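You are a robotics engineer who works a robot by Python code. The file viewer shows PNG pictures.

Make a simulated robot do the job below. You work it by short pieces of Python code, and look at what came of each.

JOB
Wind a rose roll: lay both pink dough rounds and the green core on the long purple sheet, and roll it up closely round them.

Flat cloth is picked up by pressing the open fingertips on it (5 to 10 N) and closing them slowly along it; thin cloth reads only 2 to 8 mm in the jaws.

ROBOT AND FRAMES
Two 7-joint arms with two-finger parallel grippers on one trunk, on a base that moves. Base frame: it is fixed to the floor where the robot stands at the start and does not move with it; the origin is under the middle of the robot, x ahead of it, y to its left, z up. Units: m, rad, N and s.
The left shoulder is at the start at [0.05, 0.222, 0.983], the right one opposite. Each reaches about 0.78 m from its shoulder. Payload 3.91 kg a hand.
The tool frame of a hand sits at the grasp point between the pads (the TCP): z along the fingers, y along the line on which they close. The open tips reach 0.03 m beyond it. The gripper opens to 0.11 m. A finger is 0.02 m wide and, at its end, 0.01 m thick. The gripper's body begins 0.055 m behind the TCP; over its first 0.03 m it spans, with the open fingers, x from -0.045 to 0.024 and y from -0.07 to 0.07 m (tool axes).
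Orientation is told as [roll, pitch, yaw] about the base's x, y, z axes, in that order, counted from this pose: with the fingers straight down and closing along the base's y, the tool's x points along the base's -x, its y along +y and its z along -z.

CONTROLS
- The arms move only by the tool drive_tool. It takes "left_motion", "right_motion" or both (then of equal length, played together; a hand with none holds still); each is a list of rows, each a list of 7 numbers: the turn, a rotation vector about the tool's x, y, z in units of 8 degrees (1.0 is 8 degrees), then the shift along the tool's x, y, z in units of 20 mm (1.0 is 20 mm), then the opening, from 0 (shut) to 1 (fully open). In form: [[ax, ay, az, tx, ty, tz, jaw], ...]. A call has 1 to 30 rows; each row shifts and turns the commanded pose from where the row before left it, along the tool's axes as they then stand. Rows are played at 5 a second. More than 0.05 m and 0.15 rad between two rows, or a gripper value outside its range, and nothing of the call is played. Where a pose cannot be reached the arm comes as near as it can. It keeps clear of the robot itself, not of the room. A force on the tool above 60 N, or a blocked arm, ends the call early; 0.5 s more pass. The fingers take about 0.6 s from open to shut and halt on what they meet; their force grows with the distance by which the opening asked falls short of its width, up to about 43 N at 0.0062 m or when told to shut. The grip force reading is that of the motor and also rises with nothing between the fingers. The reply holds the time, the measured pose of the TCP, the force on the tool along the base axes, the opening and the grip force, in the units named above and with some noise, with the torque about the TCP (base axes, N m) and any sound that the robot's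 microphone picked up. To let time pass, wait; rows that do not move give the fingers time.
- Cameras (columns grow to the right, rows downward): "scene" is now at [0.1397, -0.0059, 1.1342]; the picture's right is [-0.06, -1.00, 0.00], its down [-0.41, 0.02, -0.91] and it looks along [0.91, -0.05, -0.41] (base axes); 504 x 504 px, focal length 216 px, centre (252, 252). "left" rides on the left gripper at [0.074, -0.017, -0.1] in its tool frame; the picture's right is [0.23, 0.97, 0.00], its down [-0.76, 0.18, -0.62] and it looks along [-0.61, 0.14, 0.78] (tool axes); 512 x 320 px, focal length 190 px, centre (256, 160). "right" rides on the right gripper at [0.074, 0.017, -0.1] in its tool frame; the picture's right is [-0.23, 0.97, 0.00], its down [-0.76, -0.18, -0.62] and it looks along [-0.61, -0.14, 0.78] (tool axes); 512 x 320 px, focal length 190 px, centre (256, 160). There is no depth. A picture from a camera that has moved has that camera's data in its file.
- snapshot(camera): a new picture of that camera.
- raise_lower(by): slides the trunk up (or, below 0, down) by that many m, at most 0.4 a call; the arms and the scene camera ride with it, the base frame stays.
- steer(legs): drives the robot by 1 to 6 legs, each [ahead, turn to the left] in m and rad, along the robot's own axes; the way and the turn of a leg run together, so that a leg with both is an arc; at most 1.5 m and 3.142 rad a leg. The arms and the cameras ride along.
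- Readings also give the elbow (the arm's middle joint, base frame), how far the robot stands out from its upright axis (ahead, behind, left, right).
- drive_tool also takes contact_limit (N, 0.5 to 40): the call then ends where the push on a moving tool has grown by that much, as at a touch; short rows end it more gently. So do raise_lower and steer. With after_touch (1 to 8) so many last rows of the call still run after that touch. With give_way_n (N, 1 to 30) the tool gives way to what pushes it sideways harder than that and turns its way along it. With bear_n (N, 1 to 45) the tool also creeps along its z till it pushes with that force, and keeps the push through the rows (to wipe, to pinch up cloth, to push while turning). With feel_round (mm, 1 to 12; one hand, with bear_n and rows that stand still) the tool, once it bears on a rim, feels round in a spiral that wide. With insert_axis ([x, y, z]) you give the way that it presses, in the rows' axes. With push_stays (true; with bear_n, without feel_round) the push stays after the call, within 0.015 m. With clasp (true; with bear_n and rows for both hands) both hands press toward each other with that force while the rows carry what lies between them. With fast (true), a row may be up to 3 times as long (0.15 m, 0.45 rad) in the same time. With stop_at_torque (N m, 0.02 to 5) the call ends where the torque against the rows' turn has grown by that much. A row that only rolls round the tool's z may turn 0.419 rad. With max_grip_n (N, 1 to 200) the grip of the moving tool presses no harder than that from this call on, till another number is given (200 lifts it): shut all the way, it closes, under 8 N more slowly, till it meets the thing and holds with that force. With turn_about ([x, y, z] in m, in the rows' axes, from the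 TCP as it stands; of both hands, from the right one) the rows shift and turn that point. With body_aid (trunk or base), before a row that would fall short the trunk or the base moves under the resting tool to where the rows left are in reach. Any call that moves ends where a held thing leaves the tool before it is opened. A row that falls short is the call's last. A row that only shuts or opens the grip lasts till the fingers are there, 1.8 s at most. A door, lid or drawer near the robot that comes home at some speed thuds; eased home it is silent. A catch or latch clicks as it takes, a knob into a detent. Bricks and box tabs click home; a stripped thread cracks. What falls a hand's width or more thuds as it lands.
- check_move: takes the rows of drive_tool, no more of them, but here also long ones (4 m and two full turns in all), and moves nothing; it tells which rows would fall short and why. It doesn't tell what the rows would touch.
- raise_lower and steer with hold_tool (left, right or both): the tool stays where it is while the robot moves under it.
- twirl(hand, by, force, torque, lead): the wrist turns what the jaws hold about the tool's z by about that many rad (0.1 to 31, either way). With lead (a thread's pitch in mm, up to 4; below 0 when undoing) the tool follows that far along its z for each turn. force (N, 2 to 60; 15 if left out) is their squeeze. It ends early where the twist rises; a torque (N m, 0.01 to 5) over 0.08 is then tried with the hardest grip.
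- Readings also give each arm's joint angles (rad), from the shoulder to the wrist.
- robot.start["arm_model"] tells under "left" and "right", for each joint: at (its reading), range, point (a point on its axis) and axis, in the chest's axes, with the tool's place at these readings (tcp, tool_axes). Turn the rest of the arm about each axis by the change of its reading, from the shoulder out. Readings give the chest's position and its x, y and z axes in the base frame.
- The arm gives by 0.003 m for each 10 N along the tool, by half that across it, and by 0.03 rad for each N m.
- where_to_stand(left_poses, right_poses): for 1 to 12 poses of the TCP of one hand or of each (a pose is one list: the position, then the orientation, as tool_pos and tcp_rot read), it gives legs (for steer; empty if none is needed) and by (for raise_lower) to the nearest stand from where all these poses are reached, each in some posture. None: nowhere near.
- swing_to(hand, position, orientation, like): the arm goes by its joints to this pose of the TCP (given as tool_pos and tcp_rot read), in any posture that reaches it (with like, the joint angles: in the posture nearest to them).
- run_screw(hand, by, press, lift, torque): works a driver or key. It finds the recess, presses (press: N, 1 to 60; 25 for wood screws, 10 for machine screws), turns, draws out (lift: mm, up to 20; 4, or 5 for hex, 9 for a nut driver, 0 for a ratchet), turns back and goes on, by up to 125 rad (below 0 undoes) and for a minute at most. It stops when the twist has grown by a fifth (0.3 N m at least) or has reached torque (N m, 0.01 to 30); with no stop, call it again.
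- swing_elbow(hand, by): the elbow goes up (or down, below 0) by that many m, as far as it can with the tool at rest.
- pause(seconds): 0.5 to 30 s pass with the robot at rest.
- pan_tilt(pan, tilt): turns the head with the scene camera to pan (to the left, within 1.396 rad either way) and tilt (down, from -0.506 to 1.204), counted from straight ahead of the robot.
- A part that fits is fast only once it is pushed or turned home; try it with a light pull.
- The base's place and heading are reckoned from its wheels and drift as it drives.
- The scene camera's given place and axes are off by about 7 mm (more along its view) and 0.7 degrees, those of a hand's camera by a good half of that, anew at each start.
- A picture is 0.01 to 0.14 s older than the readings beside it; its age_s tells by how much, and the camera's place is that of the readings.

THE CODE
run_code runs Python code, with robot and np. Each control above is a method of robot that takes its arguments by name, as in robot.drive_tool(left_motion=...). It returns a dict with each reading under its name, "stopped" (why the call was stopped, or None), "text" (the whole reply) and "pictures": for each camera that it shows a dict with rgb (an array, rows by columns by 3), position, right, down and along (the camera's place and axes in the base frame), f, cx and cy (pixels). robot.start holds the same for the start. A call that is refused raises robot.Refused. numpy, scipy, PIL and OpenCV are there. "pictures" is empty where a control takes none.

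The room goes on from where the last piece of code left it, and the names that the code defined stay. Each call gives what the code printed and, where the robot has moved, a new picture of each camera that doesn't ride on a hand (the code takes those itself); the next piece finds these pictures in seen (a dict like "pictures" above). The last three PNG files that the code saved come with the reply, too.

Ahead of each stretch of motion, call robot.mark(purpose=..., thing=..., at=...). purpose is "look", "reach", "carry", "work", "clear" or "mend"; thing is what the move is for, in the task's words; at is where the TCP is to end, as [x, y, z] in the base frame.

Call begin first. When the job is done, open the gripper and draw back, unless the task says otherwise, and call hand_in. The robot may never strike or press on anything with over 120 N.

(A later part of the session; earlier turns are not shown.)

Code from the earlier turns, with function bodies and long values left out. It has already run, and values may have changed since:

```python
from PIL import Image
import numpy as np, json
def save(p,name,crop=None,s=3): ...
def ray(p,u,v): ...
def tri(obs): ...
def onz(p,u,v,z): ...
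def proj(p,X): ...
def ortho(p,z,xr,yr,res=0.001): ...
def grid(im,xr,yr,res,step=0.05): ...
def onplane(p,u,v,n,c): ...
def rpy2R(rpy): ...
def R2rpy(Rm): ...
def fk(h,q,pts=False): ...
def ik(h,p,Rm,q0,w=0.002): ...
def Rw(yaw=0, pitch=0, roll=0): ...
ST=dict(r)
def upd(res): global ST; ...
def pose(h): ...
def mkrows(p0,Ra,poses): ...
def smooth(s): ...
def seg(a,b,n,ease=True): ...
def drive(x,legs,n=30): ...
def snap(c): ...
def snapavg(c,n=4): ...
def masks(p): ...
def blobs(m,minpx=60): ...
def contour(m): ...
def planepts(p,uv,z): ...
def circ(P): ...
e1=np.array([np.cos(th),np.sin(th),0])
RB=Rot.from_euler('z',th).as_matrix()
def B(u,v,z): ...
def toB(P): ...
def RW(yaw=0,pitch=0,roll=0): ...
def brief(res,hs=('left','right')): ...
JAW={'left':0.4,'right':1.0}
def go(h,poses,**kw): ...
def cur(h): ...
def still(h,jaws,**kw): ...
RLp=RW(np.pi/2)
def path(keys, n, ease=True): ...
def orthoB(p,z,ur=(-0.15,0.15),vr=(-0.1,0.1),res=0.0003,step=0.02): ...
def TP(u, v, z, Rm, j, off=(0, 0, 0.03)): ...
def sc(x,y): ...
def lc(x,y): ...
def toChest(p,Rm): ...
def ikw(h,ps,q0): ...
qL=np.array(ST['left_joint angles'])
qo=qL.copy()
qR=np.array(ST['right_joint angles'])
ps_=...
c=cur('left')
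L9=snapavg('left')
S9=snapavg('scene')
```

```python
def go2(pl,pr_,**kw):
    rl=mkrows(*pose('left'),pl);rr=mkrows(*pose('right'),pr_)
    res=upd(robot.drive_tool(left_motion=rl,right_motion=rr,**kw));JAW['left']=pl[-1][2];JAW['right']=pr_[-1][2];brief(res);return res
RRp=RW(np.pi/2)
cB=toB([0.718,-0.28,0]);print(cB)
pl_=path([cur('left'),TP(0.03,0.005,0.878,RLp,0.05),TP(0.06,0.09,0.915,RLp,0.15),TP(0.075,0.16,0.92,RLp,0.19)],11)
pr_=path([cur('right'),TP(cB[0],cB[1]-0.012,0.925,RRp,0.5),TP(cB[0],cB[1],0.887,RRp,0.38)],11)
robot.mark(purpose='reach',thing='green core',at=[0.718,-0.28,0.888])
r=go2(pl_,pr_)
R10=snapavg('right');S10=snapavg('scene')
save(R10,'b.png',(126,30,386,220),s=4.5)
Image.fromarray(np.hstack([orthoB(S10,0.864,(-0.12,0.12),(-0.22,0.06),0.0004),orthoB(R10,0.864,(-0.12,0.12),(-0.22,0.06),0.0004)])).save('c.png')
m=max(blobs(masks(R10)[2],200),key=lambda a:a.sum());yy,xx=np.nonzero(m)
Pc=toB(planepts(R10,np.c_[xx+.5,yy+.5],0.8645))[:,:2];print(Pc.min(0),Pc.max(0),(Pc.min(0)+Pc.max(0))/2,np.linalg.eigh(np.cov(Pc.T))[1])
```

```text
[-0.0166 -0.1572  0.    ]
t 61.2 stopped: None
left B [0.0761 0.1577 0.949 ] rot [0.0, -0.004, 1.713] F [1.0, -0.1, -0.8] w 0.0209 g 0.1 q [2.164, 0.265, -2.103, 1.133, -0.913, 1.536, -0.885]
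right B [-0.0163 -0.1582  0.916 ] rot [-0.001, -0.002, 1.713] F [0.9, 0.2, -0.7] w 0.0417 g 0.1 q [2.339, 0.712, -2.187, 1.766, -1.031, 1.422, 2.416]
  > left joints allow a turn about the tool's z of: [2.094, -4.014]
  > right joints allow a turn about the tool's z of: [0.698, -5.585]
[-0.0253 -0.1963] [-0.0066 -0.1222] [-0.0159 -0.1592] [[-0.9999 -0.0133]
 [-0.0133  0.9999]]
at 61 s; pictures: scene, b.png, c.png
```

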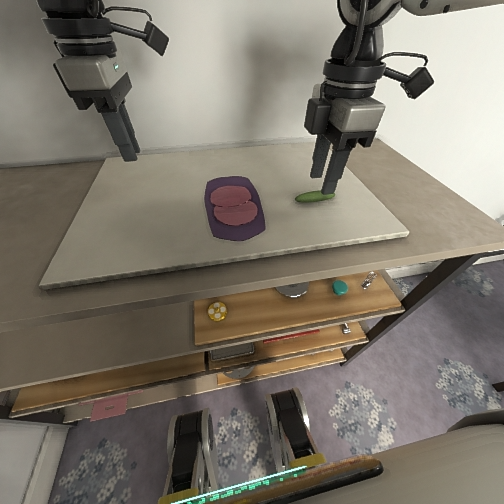

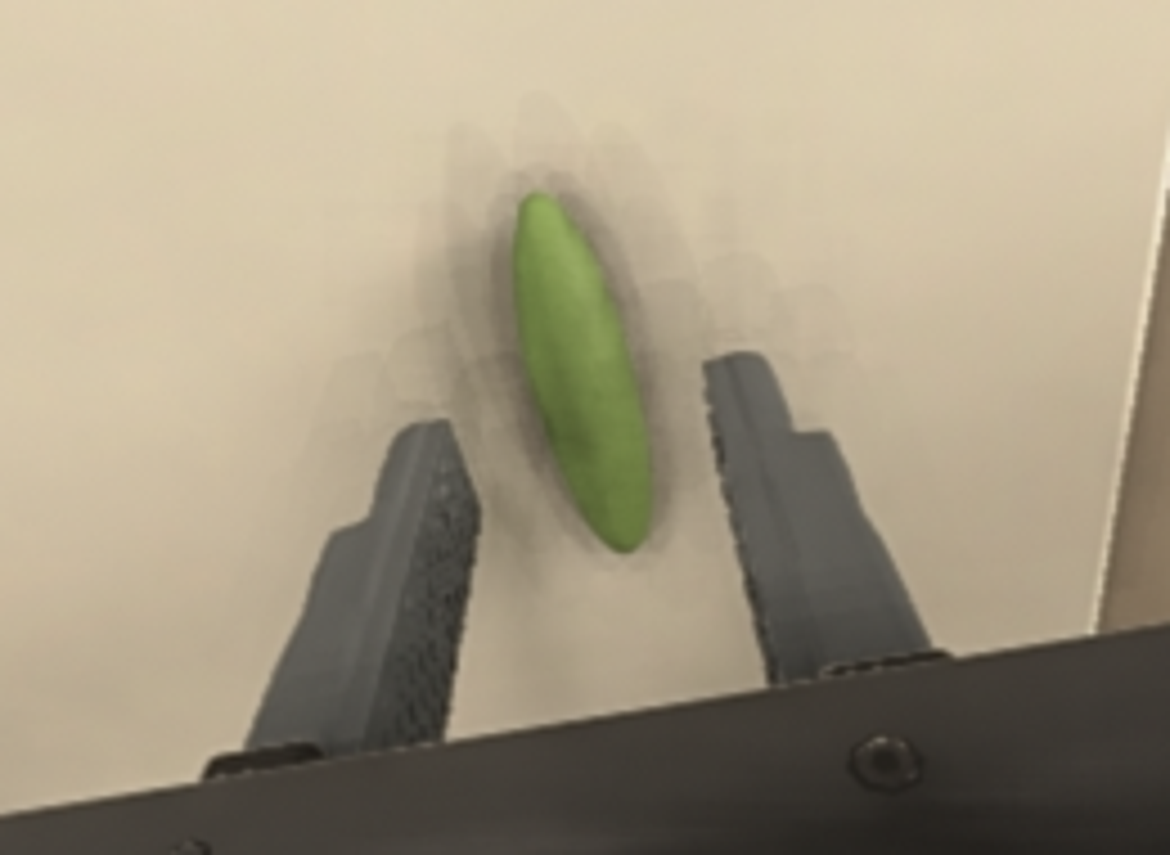

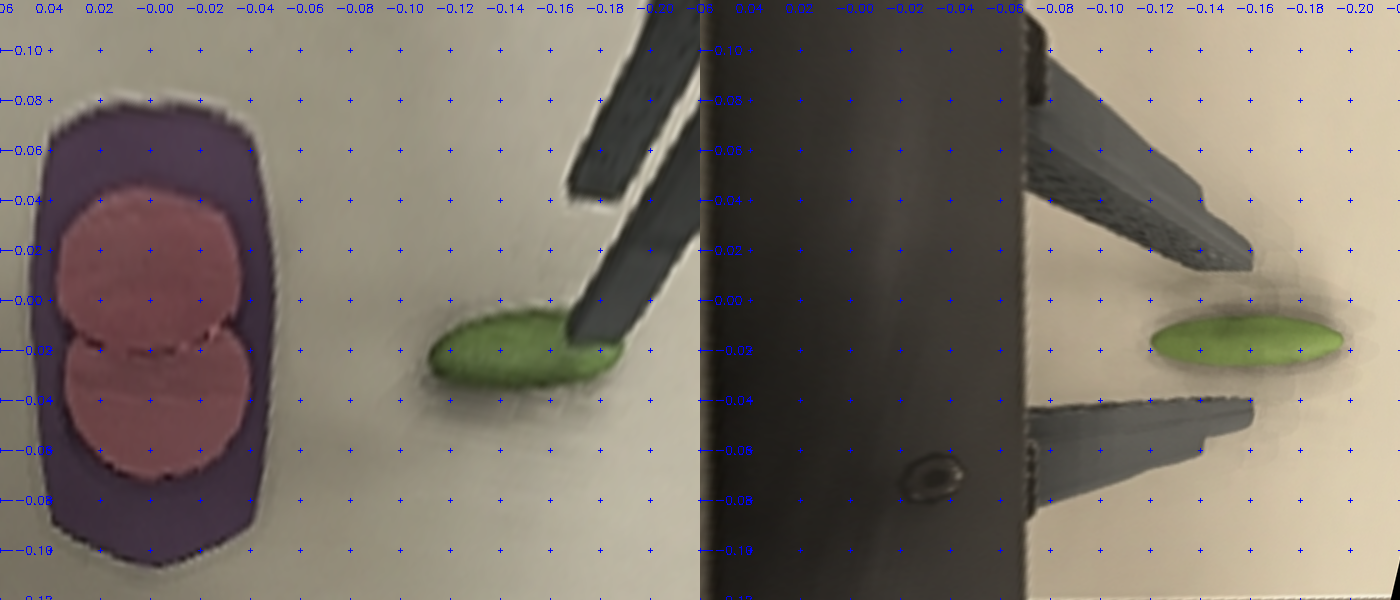

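```python
robot.mark(purpose='reach',thing='green core',at=[float(x) for x in B(-0.016,-0.157,0.888)])
k=TP(-0.016,-0.157,0.858,RRp,0.33)
r=go('right',seg(cur('right'),k,4)+[(k[0],k[1],j) for j in (0.25,0.15,0.0,0.0)],max_grip_n=9)
R10=snapavg('right');S10=snapavg('scene')
save(R10,'b.png',(166,40,346,200),s=5)
m=blobs(masks(R10)[2],30);mm=np.any(m,0);yy,xx=np.nonzero(mm)
Pc=toB(planepts(R10,np.c_[xx+.5,yy+.5],0.8635))[:,:2];print(Pc.min(0),Pc.max(0),(Pc.min(0)+Pc.max(0))/2)
```

```text
t 64.6 stopped: None
right B [-0.0173 -0.1561  0.8894] rot [-0.001, -0.002, 1.713] F [-0.5, 0.4, 0.9] w 0.0083 g 7.3 q [2.295, 0.717, -2.206, 1.801, -1.075, 1.361, 2.438]
  > right joints allow a turn about the tool's z of: [0.698, -5.585]
[-0.0245 -0.1985] [0.0966 0.3395] [0.0361 0.0705]
at 65 s; pictures: scene, b.png
```

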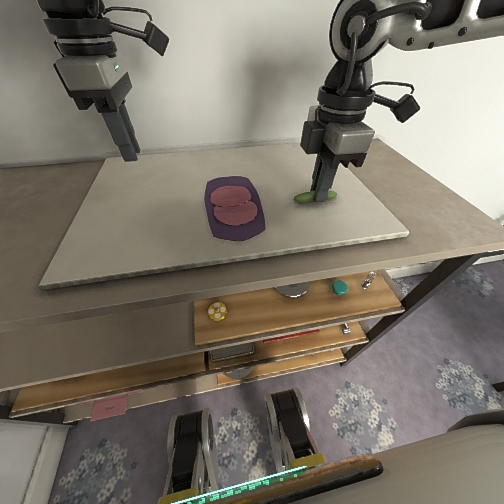

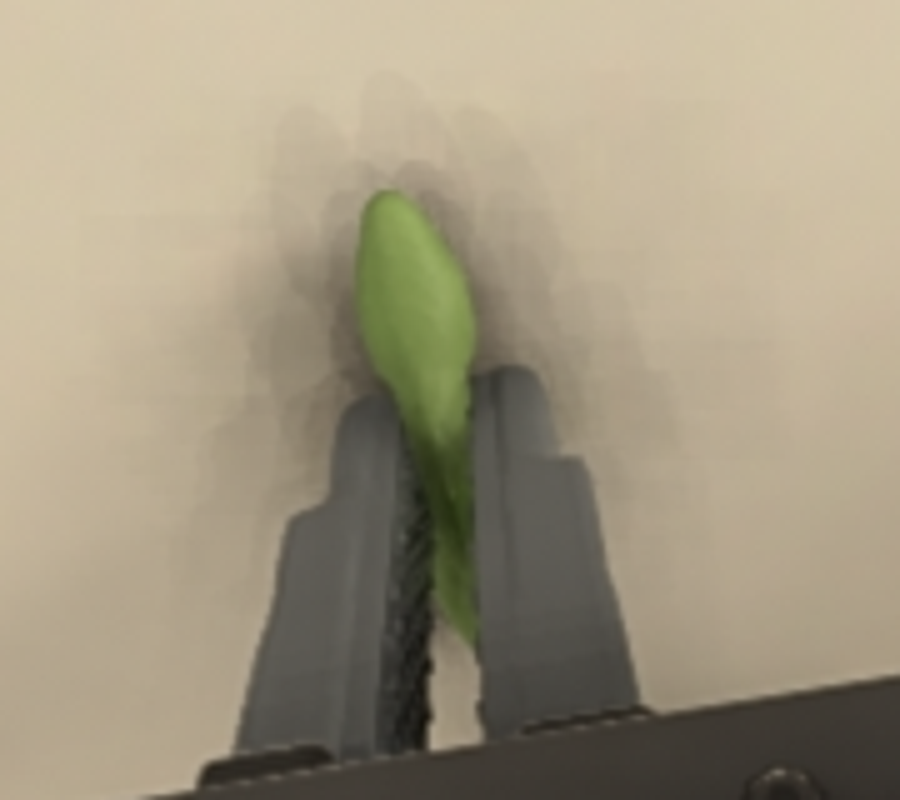

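```python
robot.mark(purpose='mend',thing='green core',at=[float(x) for x in B(-0.017,-0.156,0.889)])
r=still('right',[0.118]*4)
R10=snapavg('right');S10=snapavg('scene')
save(R10,'b.png',(166,40,346,200),s=5);save(S10,'a.png',(280,170,360,220),s=12)
```

```text
t 65.8 stopped: None
right B [-0.0152 -0.1572  0.8883] rot [-0.001, -0.002, 1.713] F [-0.1, 0.4, 0.2] w 0.0132 g 0.0 q [2.293, 0.719, -2.208, 1.801, -1.077, 1.36, 2.438]
  > right joints allow a turn about the tool's z of: [0.698, -5.585]
at 66 s; pictures: scene, b.png, a.png
```

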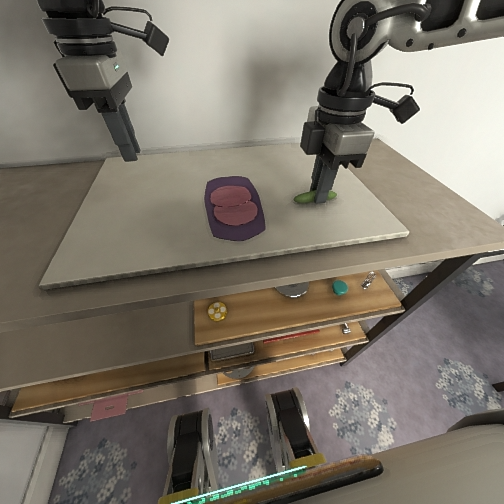

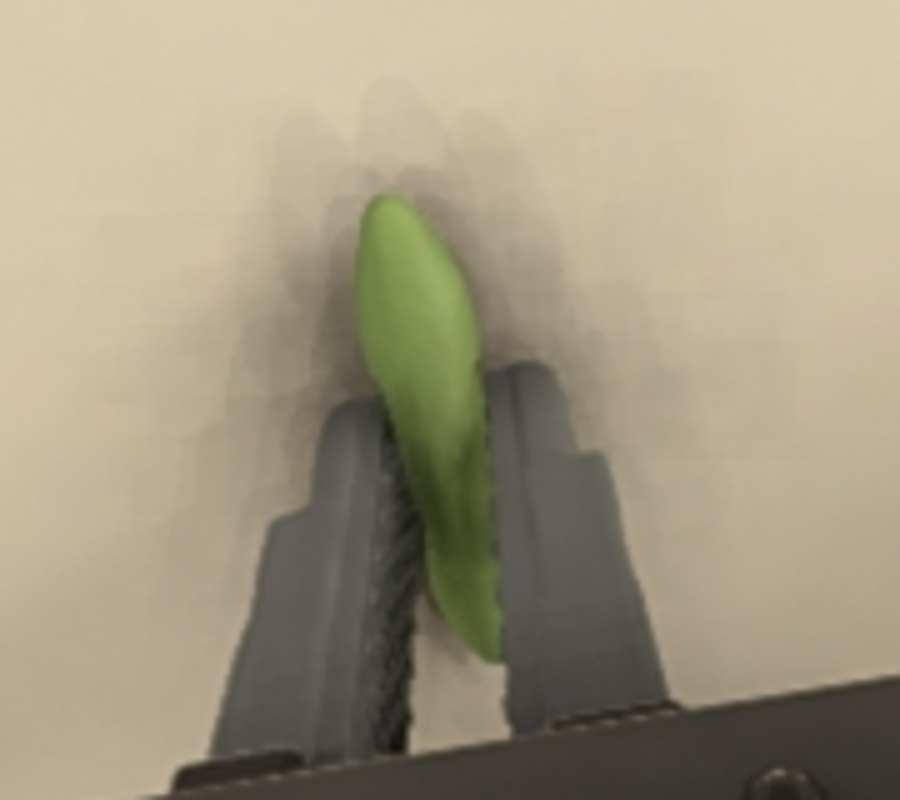

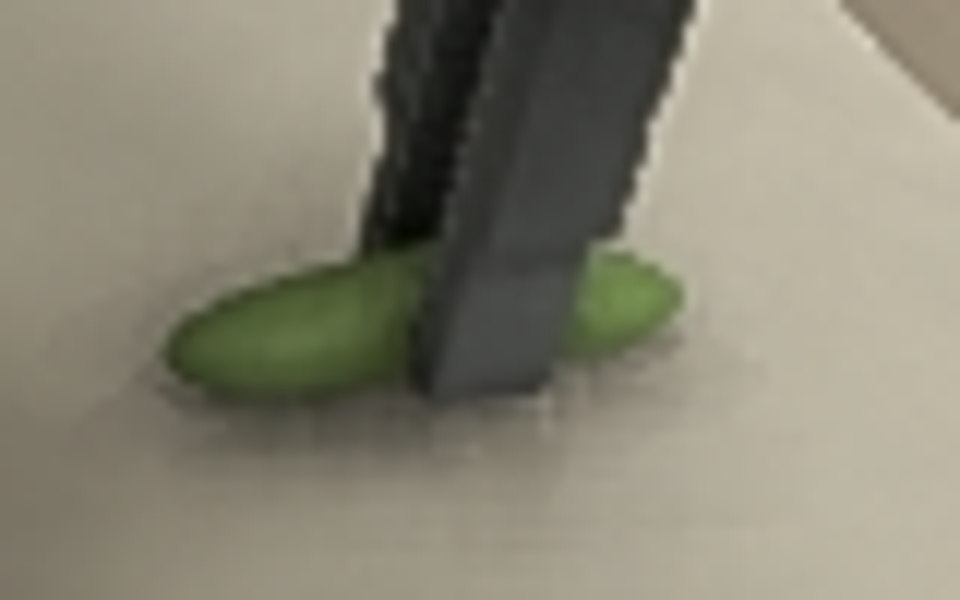

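```python
robot.mark(purpose='carry',thing='green core',at=[float(x) for x in B(0.019,0.0,0.892)])
j=0.09;c=cur('right')
ps_=[(c[0],c[1],j)]*2+path([(c[0],c[1],j),TP(-0.014,-0.152,0.88,RRp,j),TP(0.002,-0.08,0.90,RRp,j),TP(0.018,-0.006,0.885,RRp,j),TP(0.019,0.0,0.866,RRp,j)],14)
r=go('right',ps_)
R10=snapavg('right');S10=snapavg('scene')
save(R10,'b.png',(126,30,386,200),s=4.5);save(S10,'a.png',(180,150,290,250),s=9)
Image.fromarray(np.hstack([orthoB(R10,0.857),orthoB(R10,0.871)])).save('c.png')
```

```text
t 69.6 stopped: None
right B [0.0182 0.001  0.8961] rot [0.002, 0.007, 1.713] F [-0.8, 0.3, -0.5] w 0.0103 g 0.1 q [2.15, 0.229, -2.063, 1.436, -0.953, 1.365, 2.578]
  > right joints allow a turn about the tool's z of: [0.698, -5.585]
at 70 s; pictures: scene, b.png, a.png, c.png
```

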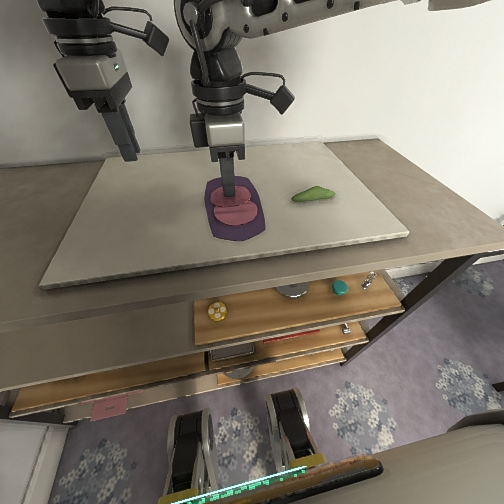

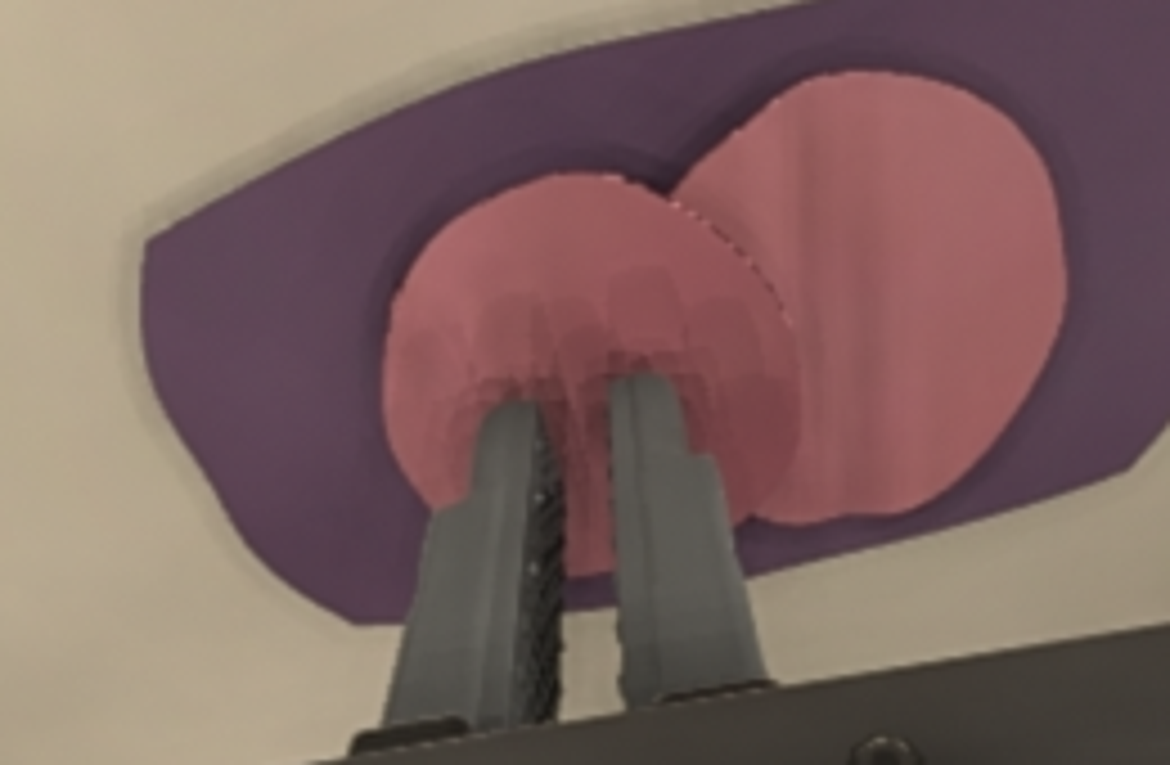

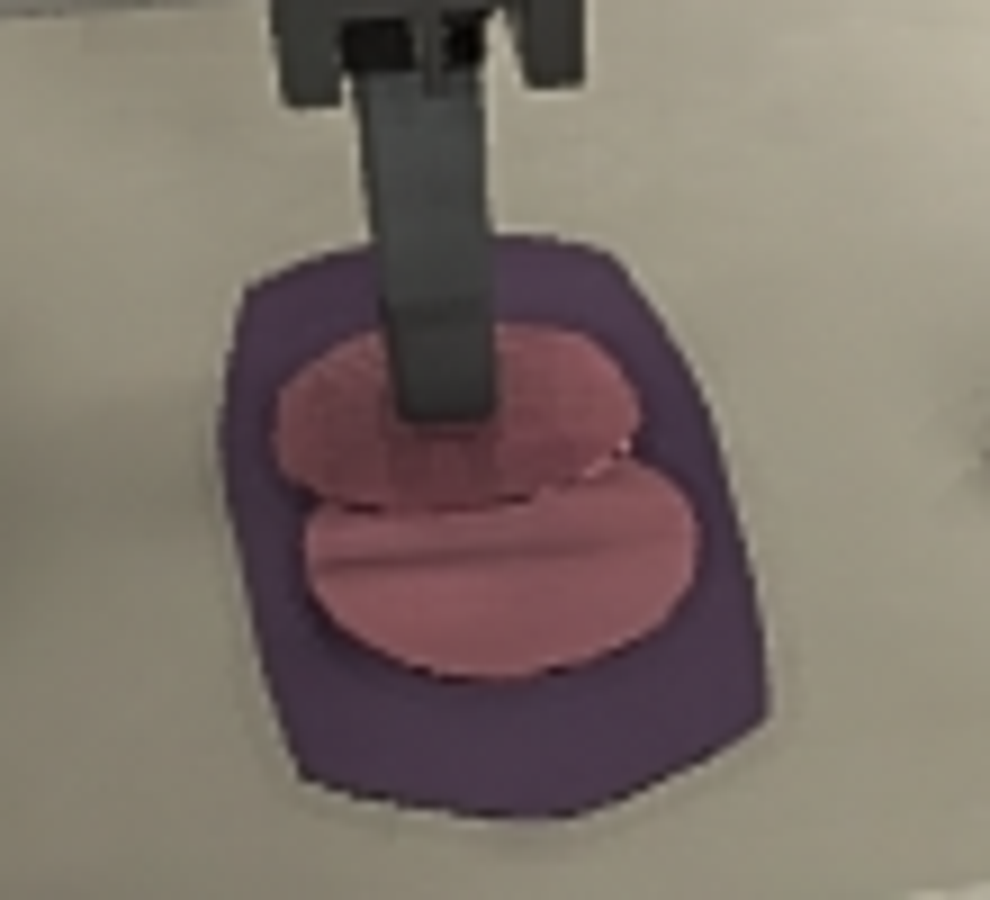

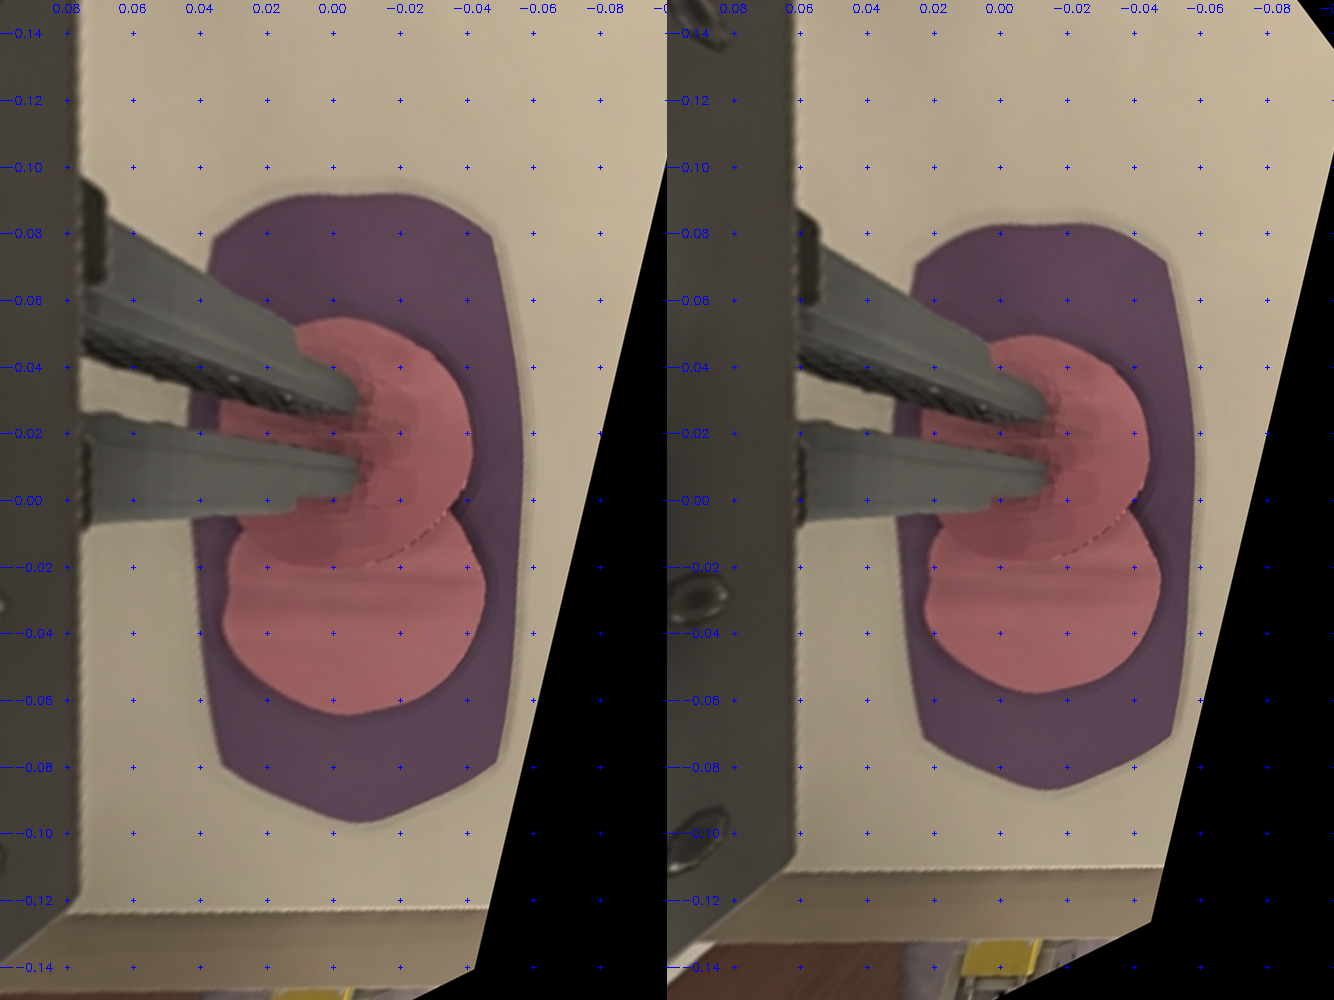

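```python
S11=snapavg('scene',10)
save(S11,'a.png',(280,170,350,215),s=15)
Image.fromarray(orthoB(S11,0.863,(-0.06,0.06),(-0.22,-0.08),0.00015,0.01)).save('c.png')
```

```text
at 70 s; pictures: a.png, c.png
```

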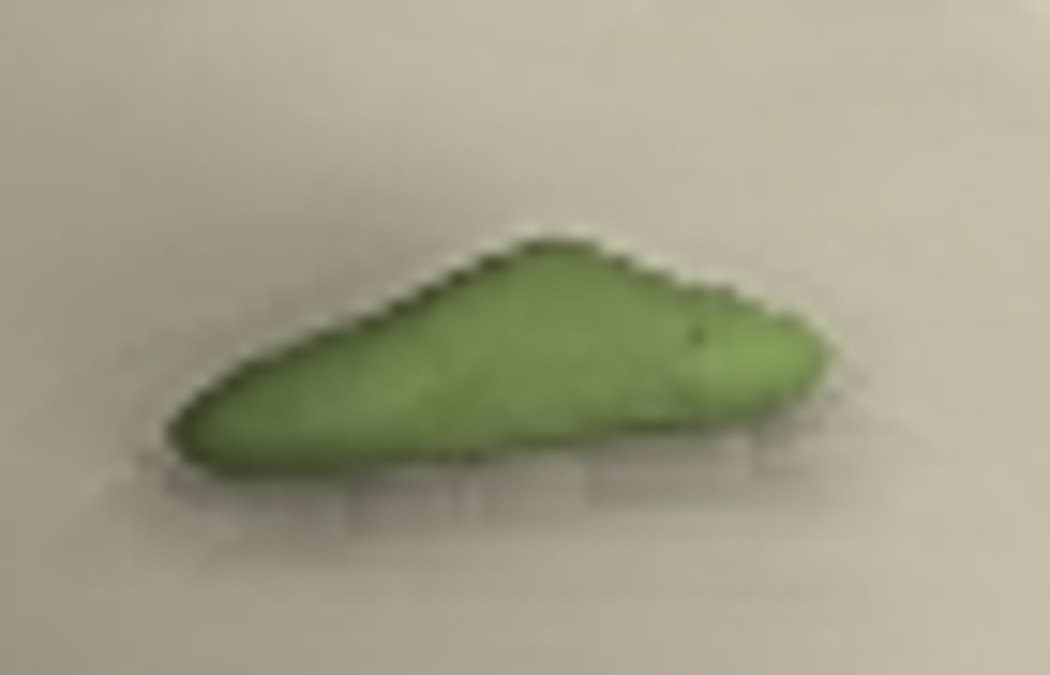

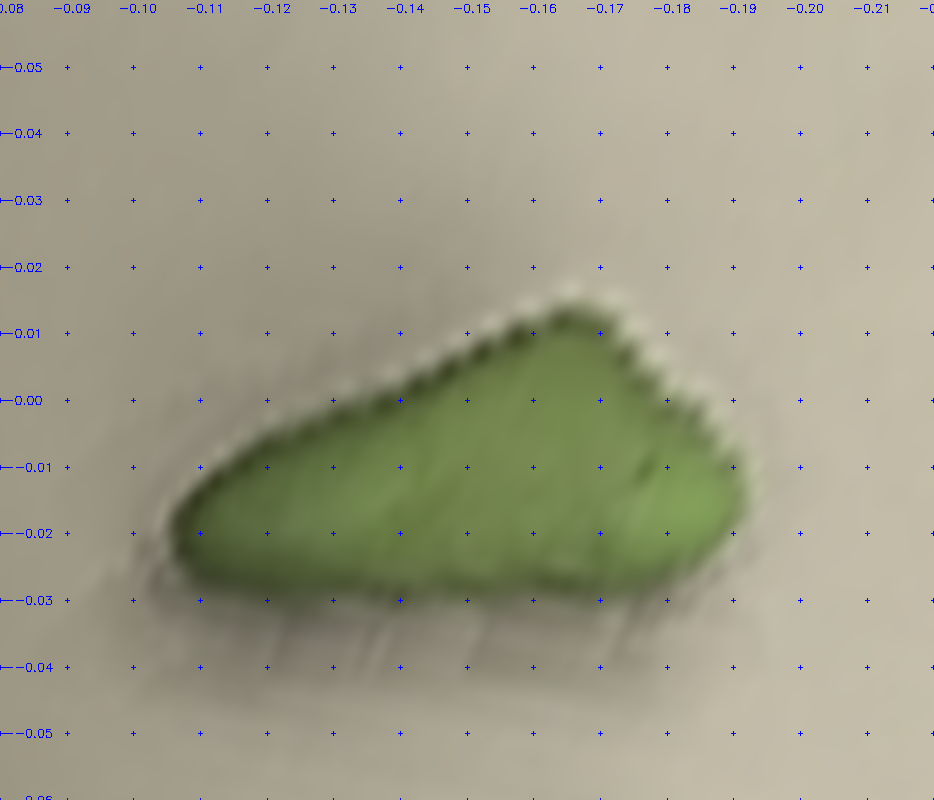

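```python
robot.mark(purpose='mend',thing='green core',at=[float(x) for x in B(-0.016,-0.155,0.902)])
ps_=path([cur('right'),TP(0.016,-0.012,0.885,RRp,0.08),TP(0.0,-0.085,0.905,RRp,0.04),TP(-0.014,-0.148,0.90,RRp,0.02),TP(-0.016,-0.155,0.889,RRp,0.02)],12)
r=go('right',ps_)
R10=snapavg('right');S10=snapavg('scene')
save(R10,'b.png',(166,40,346,200),s=5);save(S10,'a.png',(280,160,360,220),s=12)
Image.fromarray(orthoB(R10,0.865,(-0.06,0.04),(-0.22,-0.08),0.00015,0.01)).save('c.png')
```

```text
t 72.4 stopped: None
right B [-0.0165 -0.157   0.9182] rot [-0.002, -0.001, 1.712] F [-0.4, 0.1, 0.2] w 0.0025 g 0.0 q [2.32, 0.717, -2.155, 1.766, -1.049, 1.438, 2.431]
  > right joints allow a turn about the tool's z of: [0.698, -5.585]
at 72 s; pictures: scene, b.png, a.png, c.png
```

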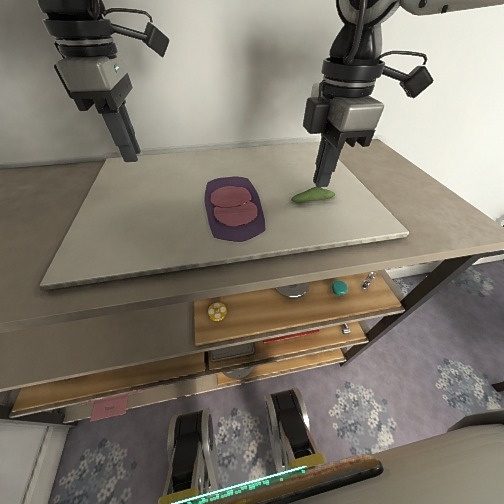

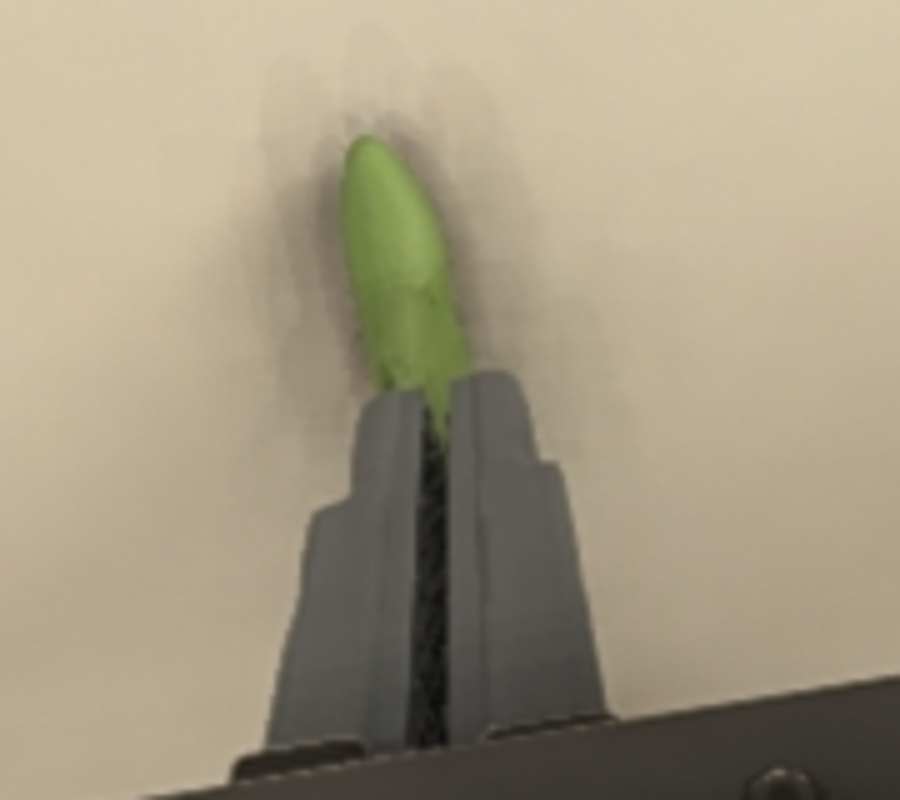

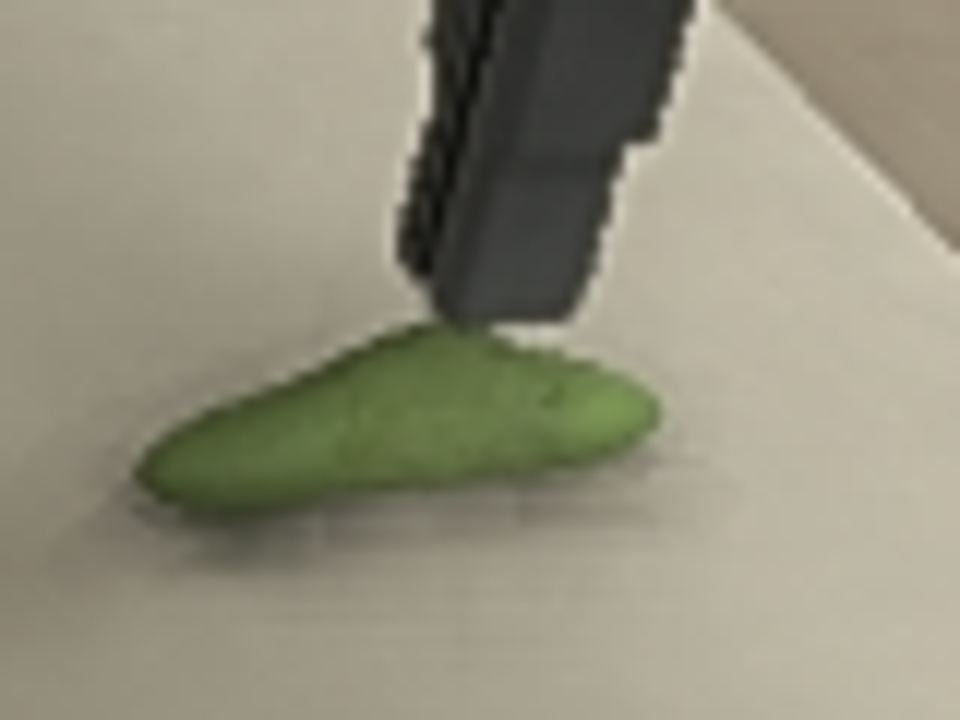

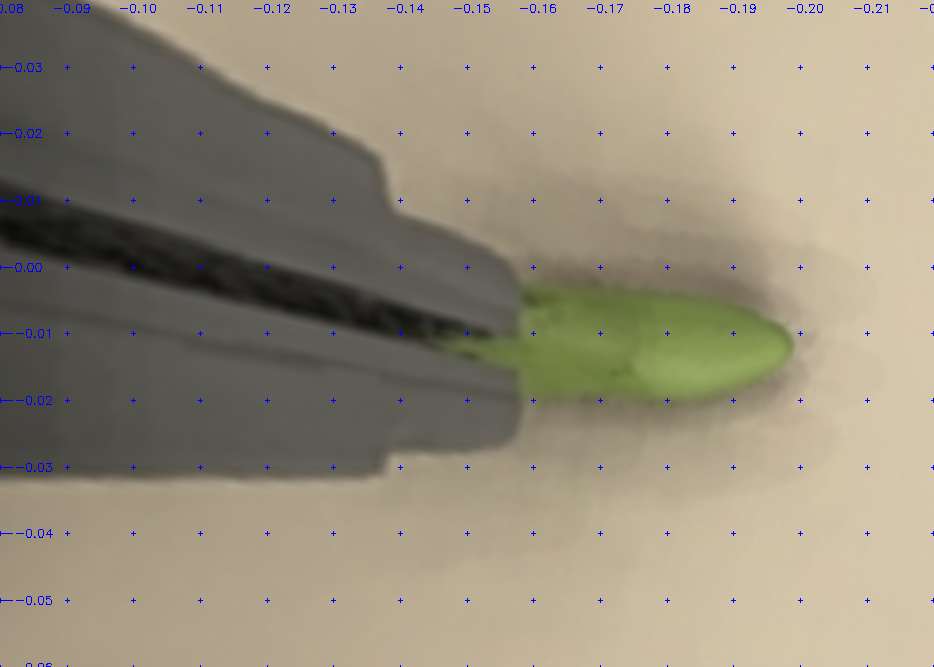

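```python
robot.mark(purpose='mend',thing='green core',at=[float(x) for x in B(-0.013,-0.154,0.901)])
ps_=path([cur('right'),TP(-0.006,-0.153,0.881,RRp,0.0),TP(-0.010,-0.153,0.875,RRp,0.0),TP(-0.015,-0.153,0.8712,RRp,0.0)],8)
r=go('right',ps_+[ps_[-1]])
R10=snapavg('right');S10=snapavg('scene')
save(R10,'b.png',(166,40,346,200),s=5);save(S10,'a.png',(280,160,360,220),s=12)
```

```text
t 74.4 stopped: None
right B [-0.0143 -0.1535  0.9022] rot [0.004, 0.0, 1.713] F [-0.8, -0.4, 1.5] w 0.0002 g 33.0 q [2.302, 0.7, -2.185, 1.775, -1.052, 1.393, 2.435]
  > right joints allow a turn about the tool's z of: [0.698, -5.585]
at 74 s; pictures: scene, b.png, a.png
```

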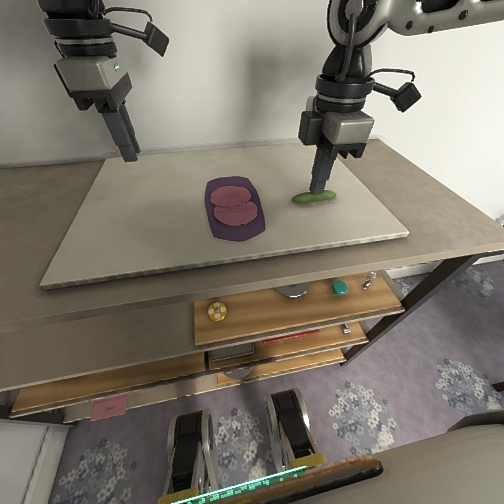

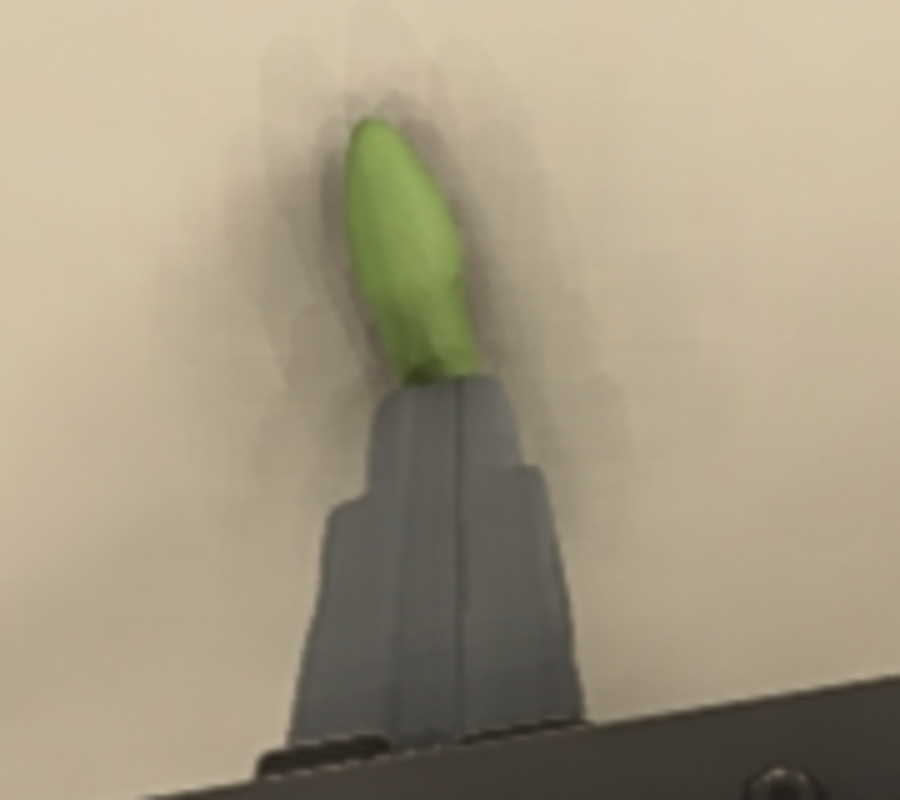

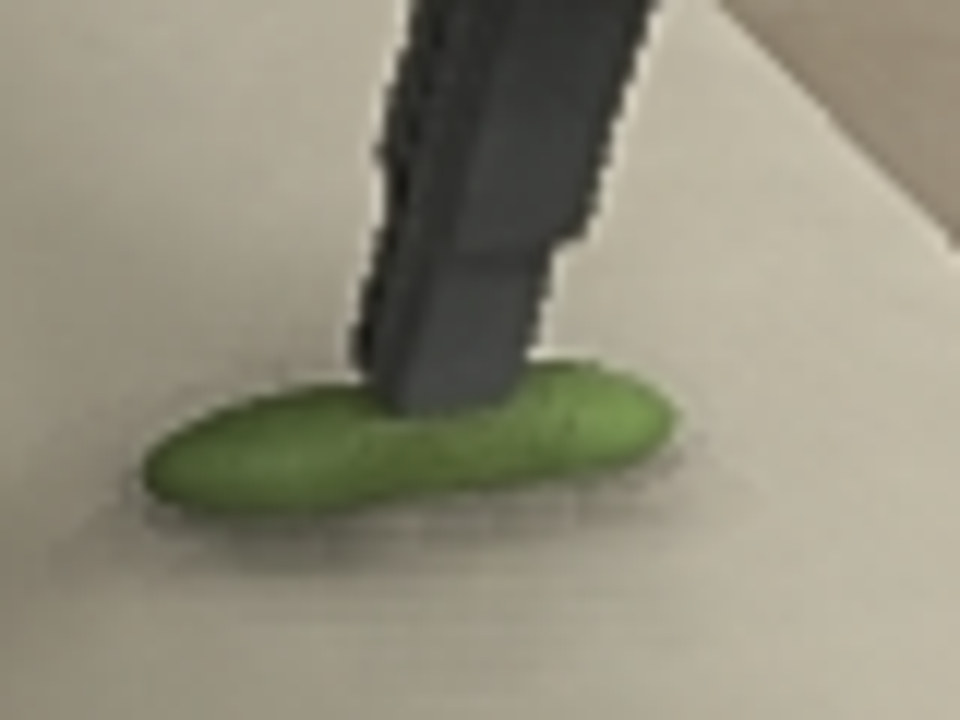

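```python
robot.mark(purpose='reach',thing='green core',at=[float(x) for x in B(-0.015,-0.153,0.887)])
ps_=[TP(-0.0145,-0.153,0.876,RRp,0.0),TP(-0.0145,-0.153,0.879,RRp,0.1),TP(-0.0145,-0.153,0.879,RRp,0.3),TP(-0.0145,-0.153,0.877,RRp,0.32)]
ps_+=seg(ps_[-1],TP(-0.0145,-0.153,0.857,RRp,0.32),4)
r=go('right',ps_)
R10=snapavg('right');S10=snapavg('scene')
save(R10,'b.png',(166,40,346,200),s=5);save(S10,'a.png',(280,160,360,220),s=12)
Image.fromarray(orthoB(R10,0.863,(-0.06,0.04),(-0.22,-0.08),0.00015,0.01)).save('c.png')
```

```text
t 76.5 stopped: None
right B [-0.0145 -0.1511  0.8859] rot [0.0, 0.001, 1.714] F [-0.4, 0.3, 0.4] w 0.0353 g 0.1 q [2.276, 0.702, -2.194, 1.796, -1.082, 1.356, 2.454]
  > right joints allow a turn about the tool's z of: [0.698, -5.585]
at 77 s; pictures: scene, b.png, a.png, c.png
```

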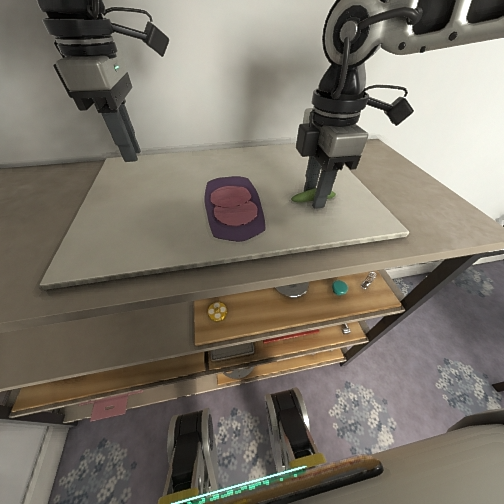

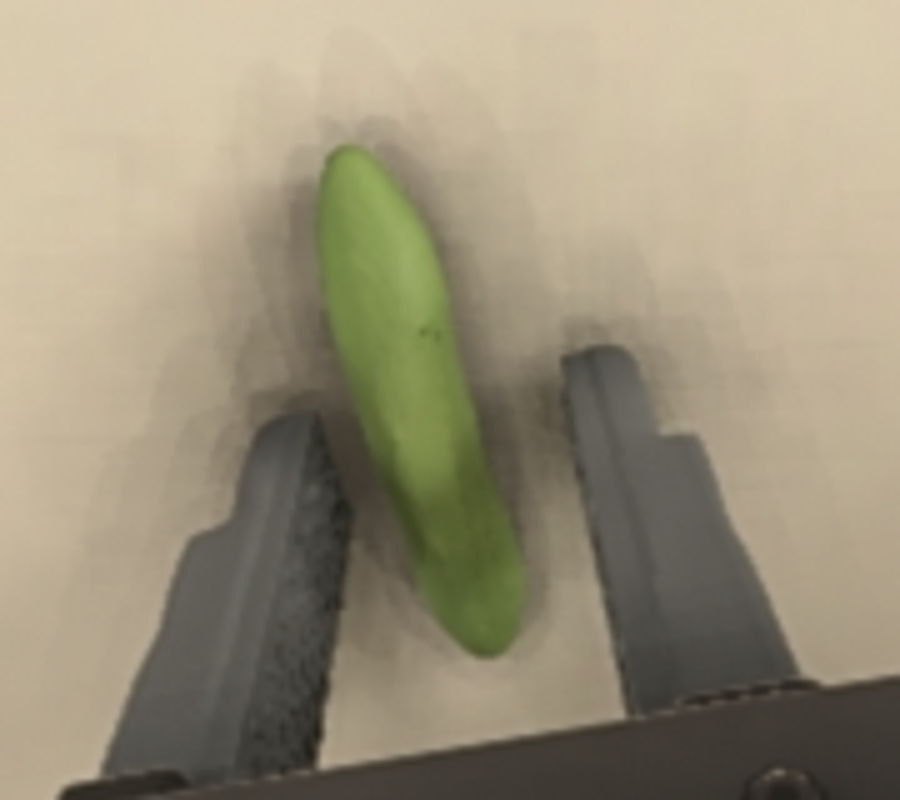

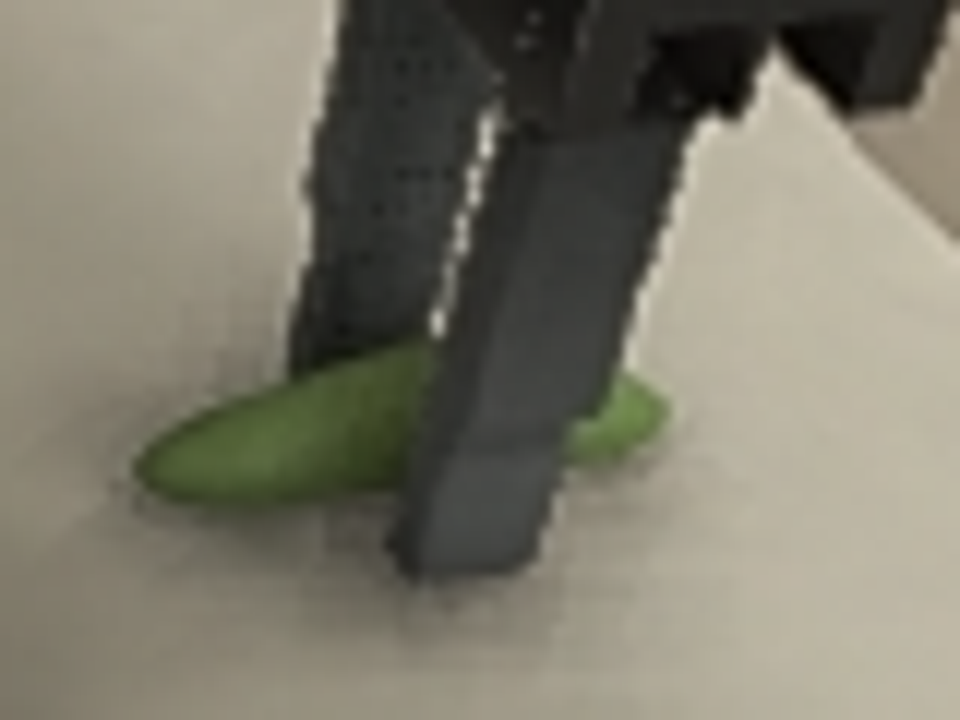

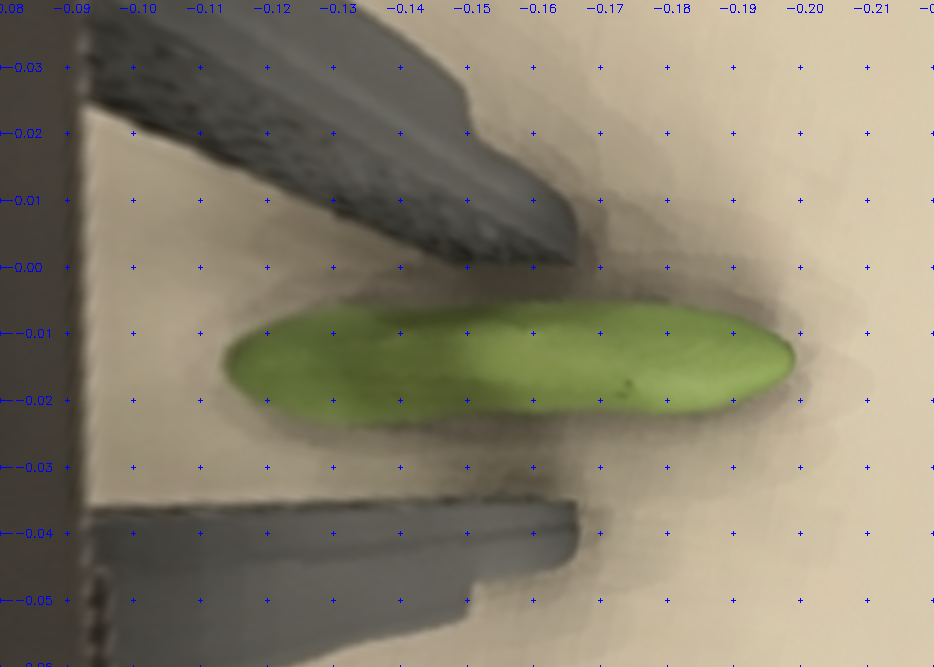

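```python
robot.mark(purpose='carry',thing='green core',at=[float(x) for x in B(0.019,0.0,0.892)])
c=cur('right');p1=c[0]+0.0015*e1
r=go('right',[(p1,c[1],j) for j in (0.25,0.19,0.15,0.12,0.09,0.09)],max_grip_n=1.5)
R10=snapavg('right',2);save(R10,'b.png',(166,40,346,200),s=4)
```

```text
t 78.6 stopped: None
right B [-0.0125 -0.1508  0.8862] rot [0.0, -0.001, 1.714] F [0.2, 0.4, 0.8] w 0.0091 g 3.9 q [2.274, 0.7, -2.194, 1.789, -1.082, 1.358, 2.449]
  > right joints allow a turn about the tool's z of: [0.698, -5.585]
at 79 s; pictures: scene, b.png
```

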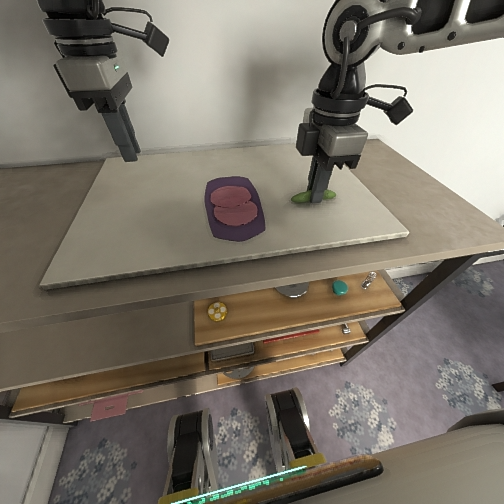

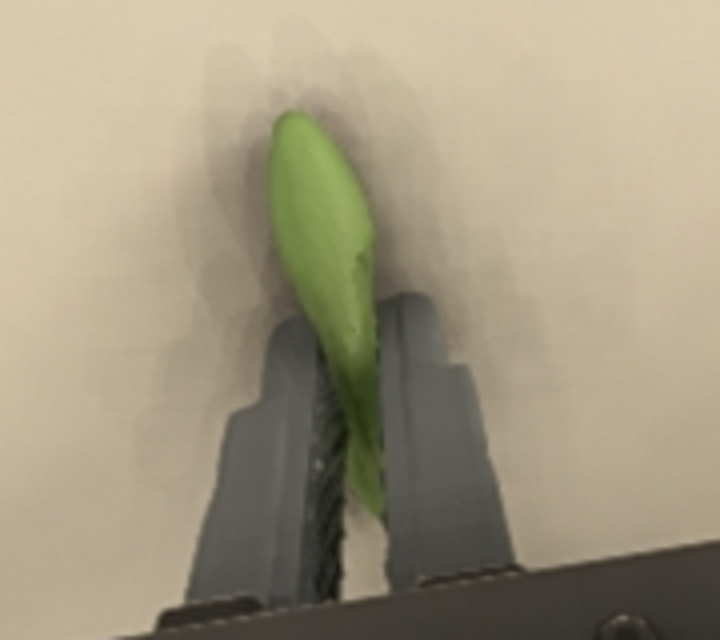

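```python
r=go('right',path([cur('right'),TP(-0.012,-0.149,0.872,RRp,0.09),TP(-0.009,-0.135,0.887,RRp,0.09)],5))
R10=snapavg('right',2);save(R10,'b.png',(166,40,346,200),s=4);S10=snapavg('scene');save(S10,'a.png',(270,150,350,220),s=11)
```

```text
t 79.3 stopped: stopped in row 2 (right hand): the held thing left the tool; the commanded pose is now the measured one
right B [-0.0122 -0.1507  0.8861] rot [0.0, -0.001, 1.714] F [-0.4, -0.6, 0.3] w 0.0126 g 0.1 q [2.272, 0.702, -2.192, 1.789, -1.084, 1.358, 2.447]
  > right joints allow a turn about the tool's z of: [0.698, -5.585]
  > stopped in row 2 (right hand): the held thing left the tool; the commanded pose is now the measured one
at 79 s; pictures: scene, b.png, a.png
```

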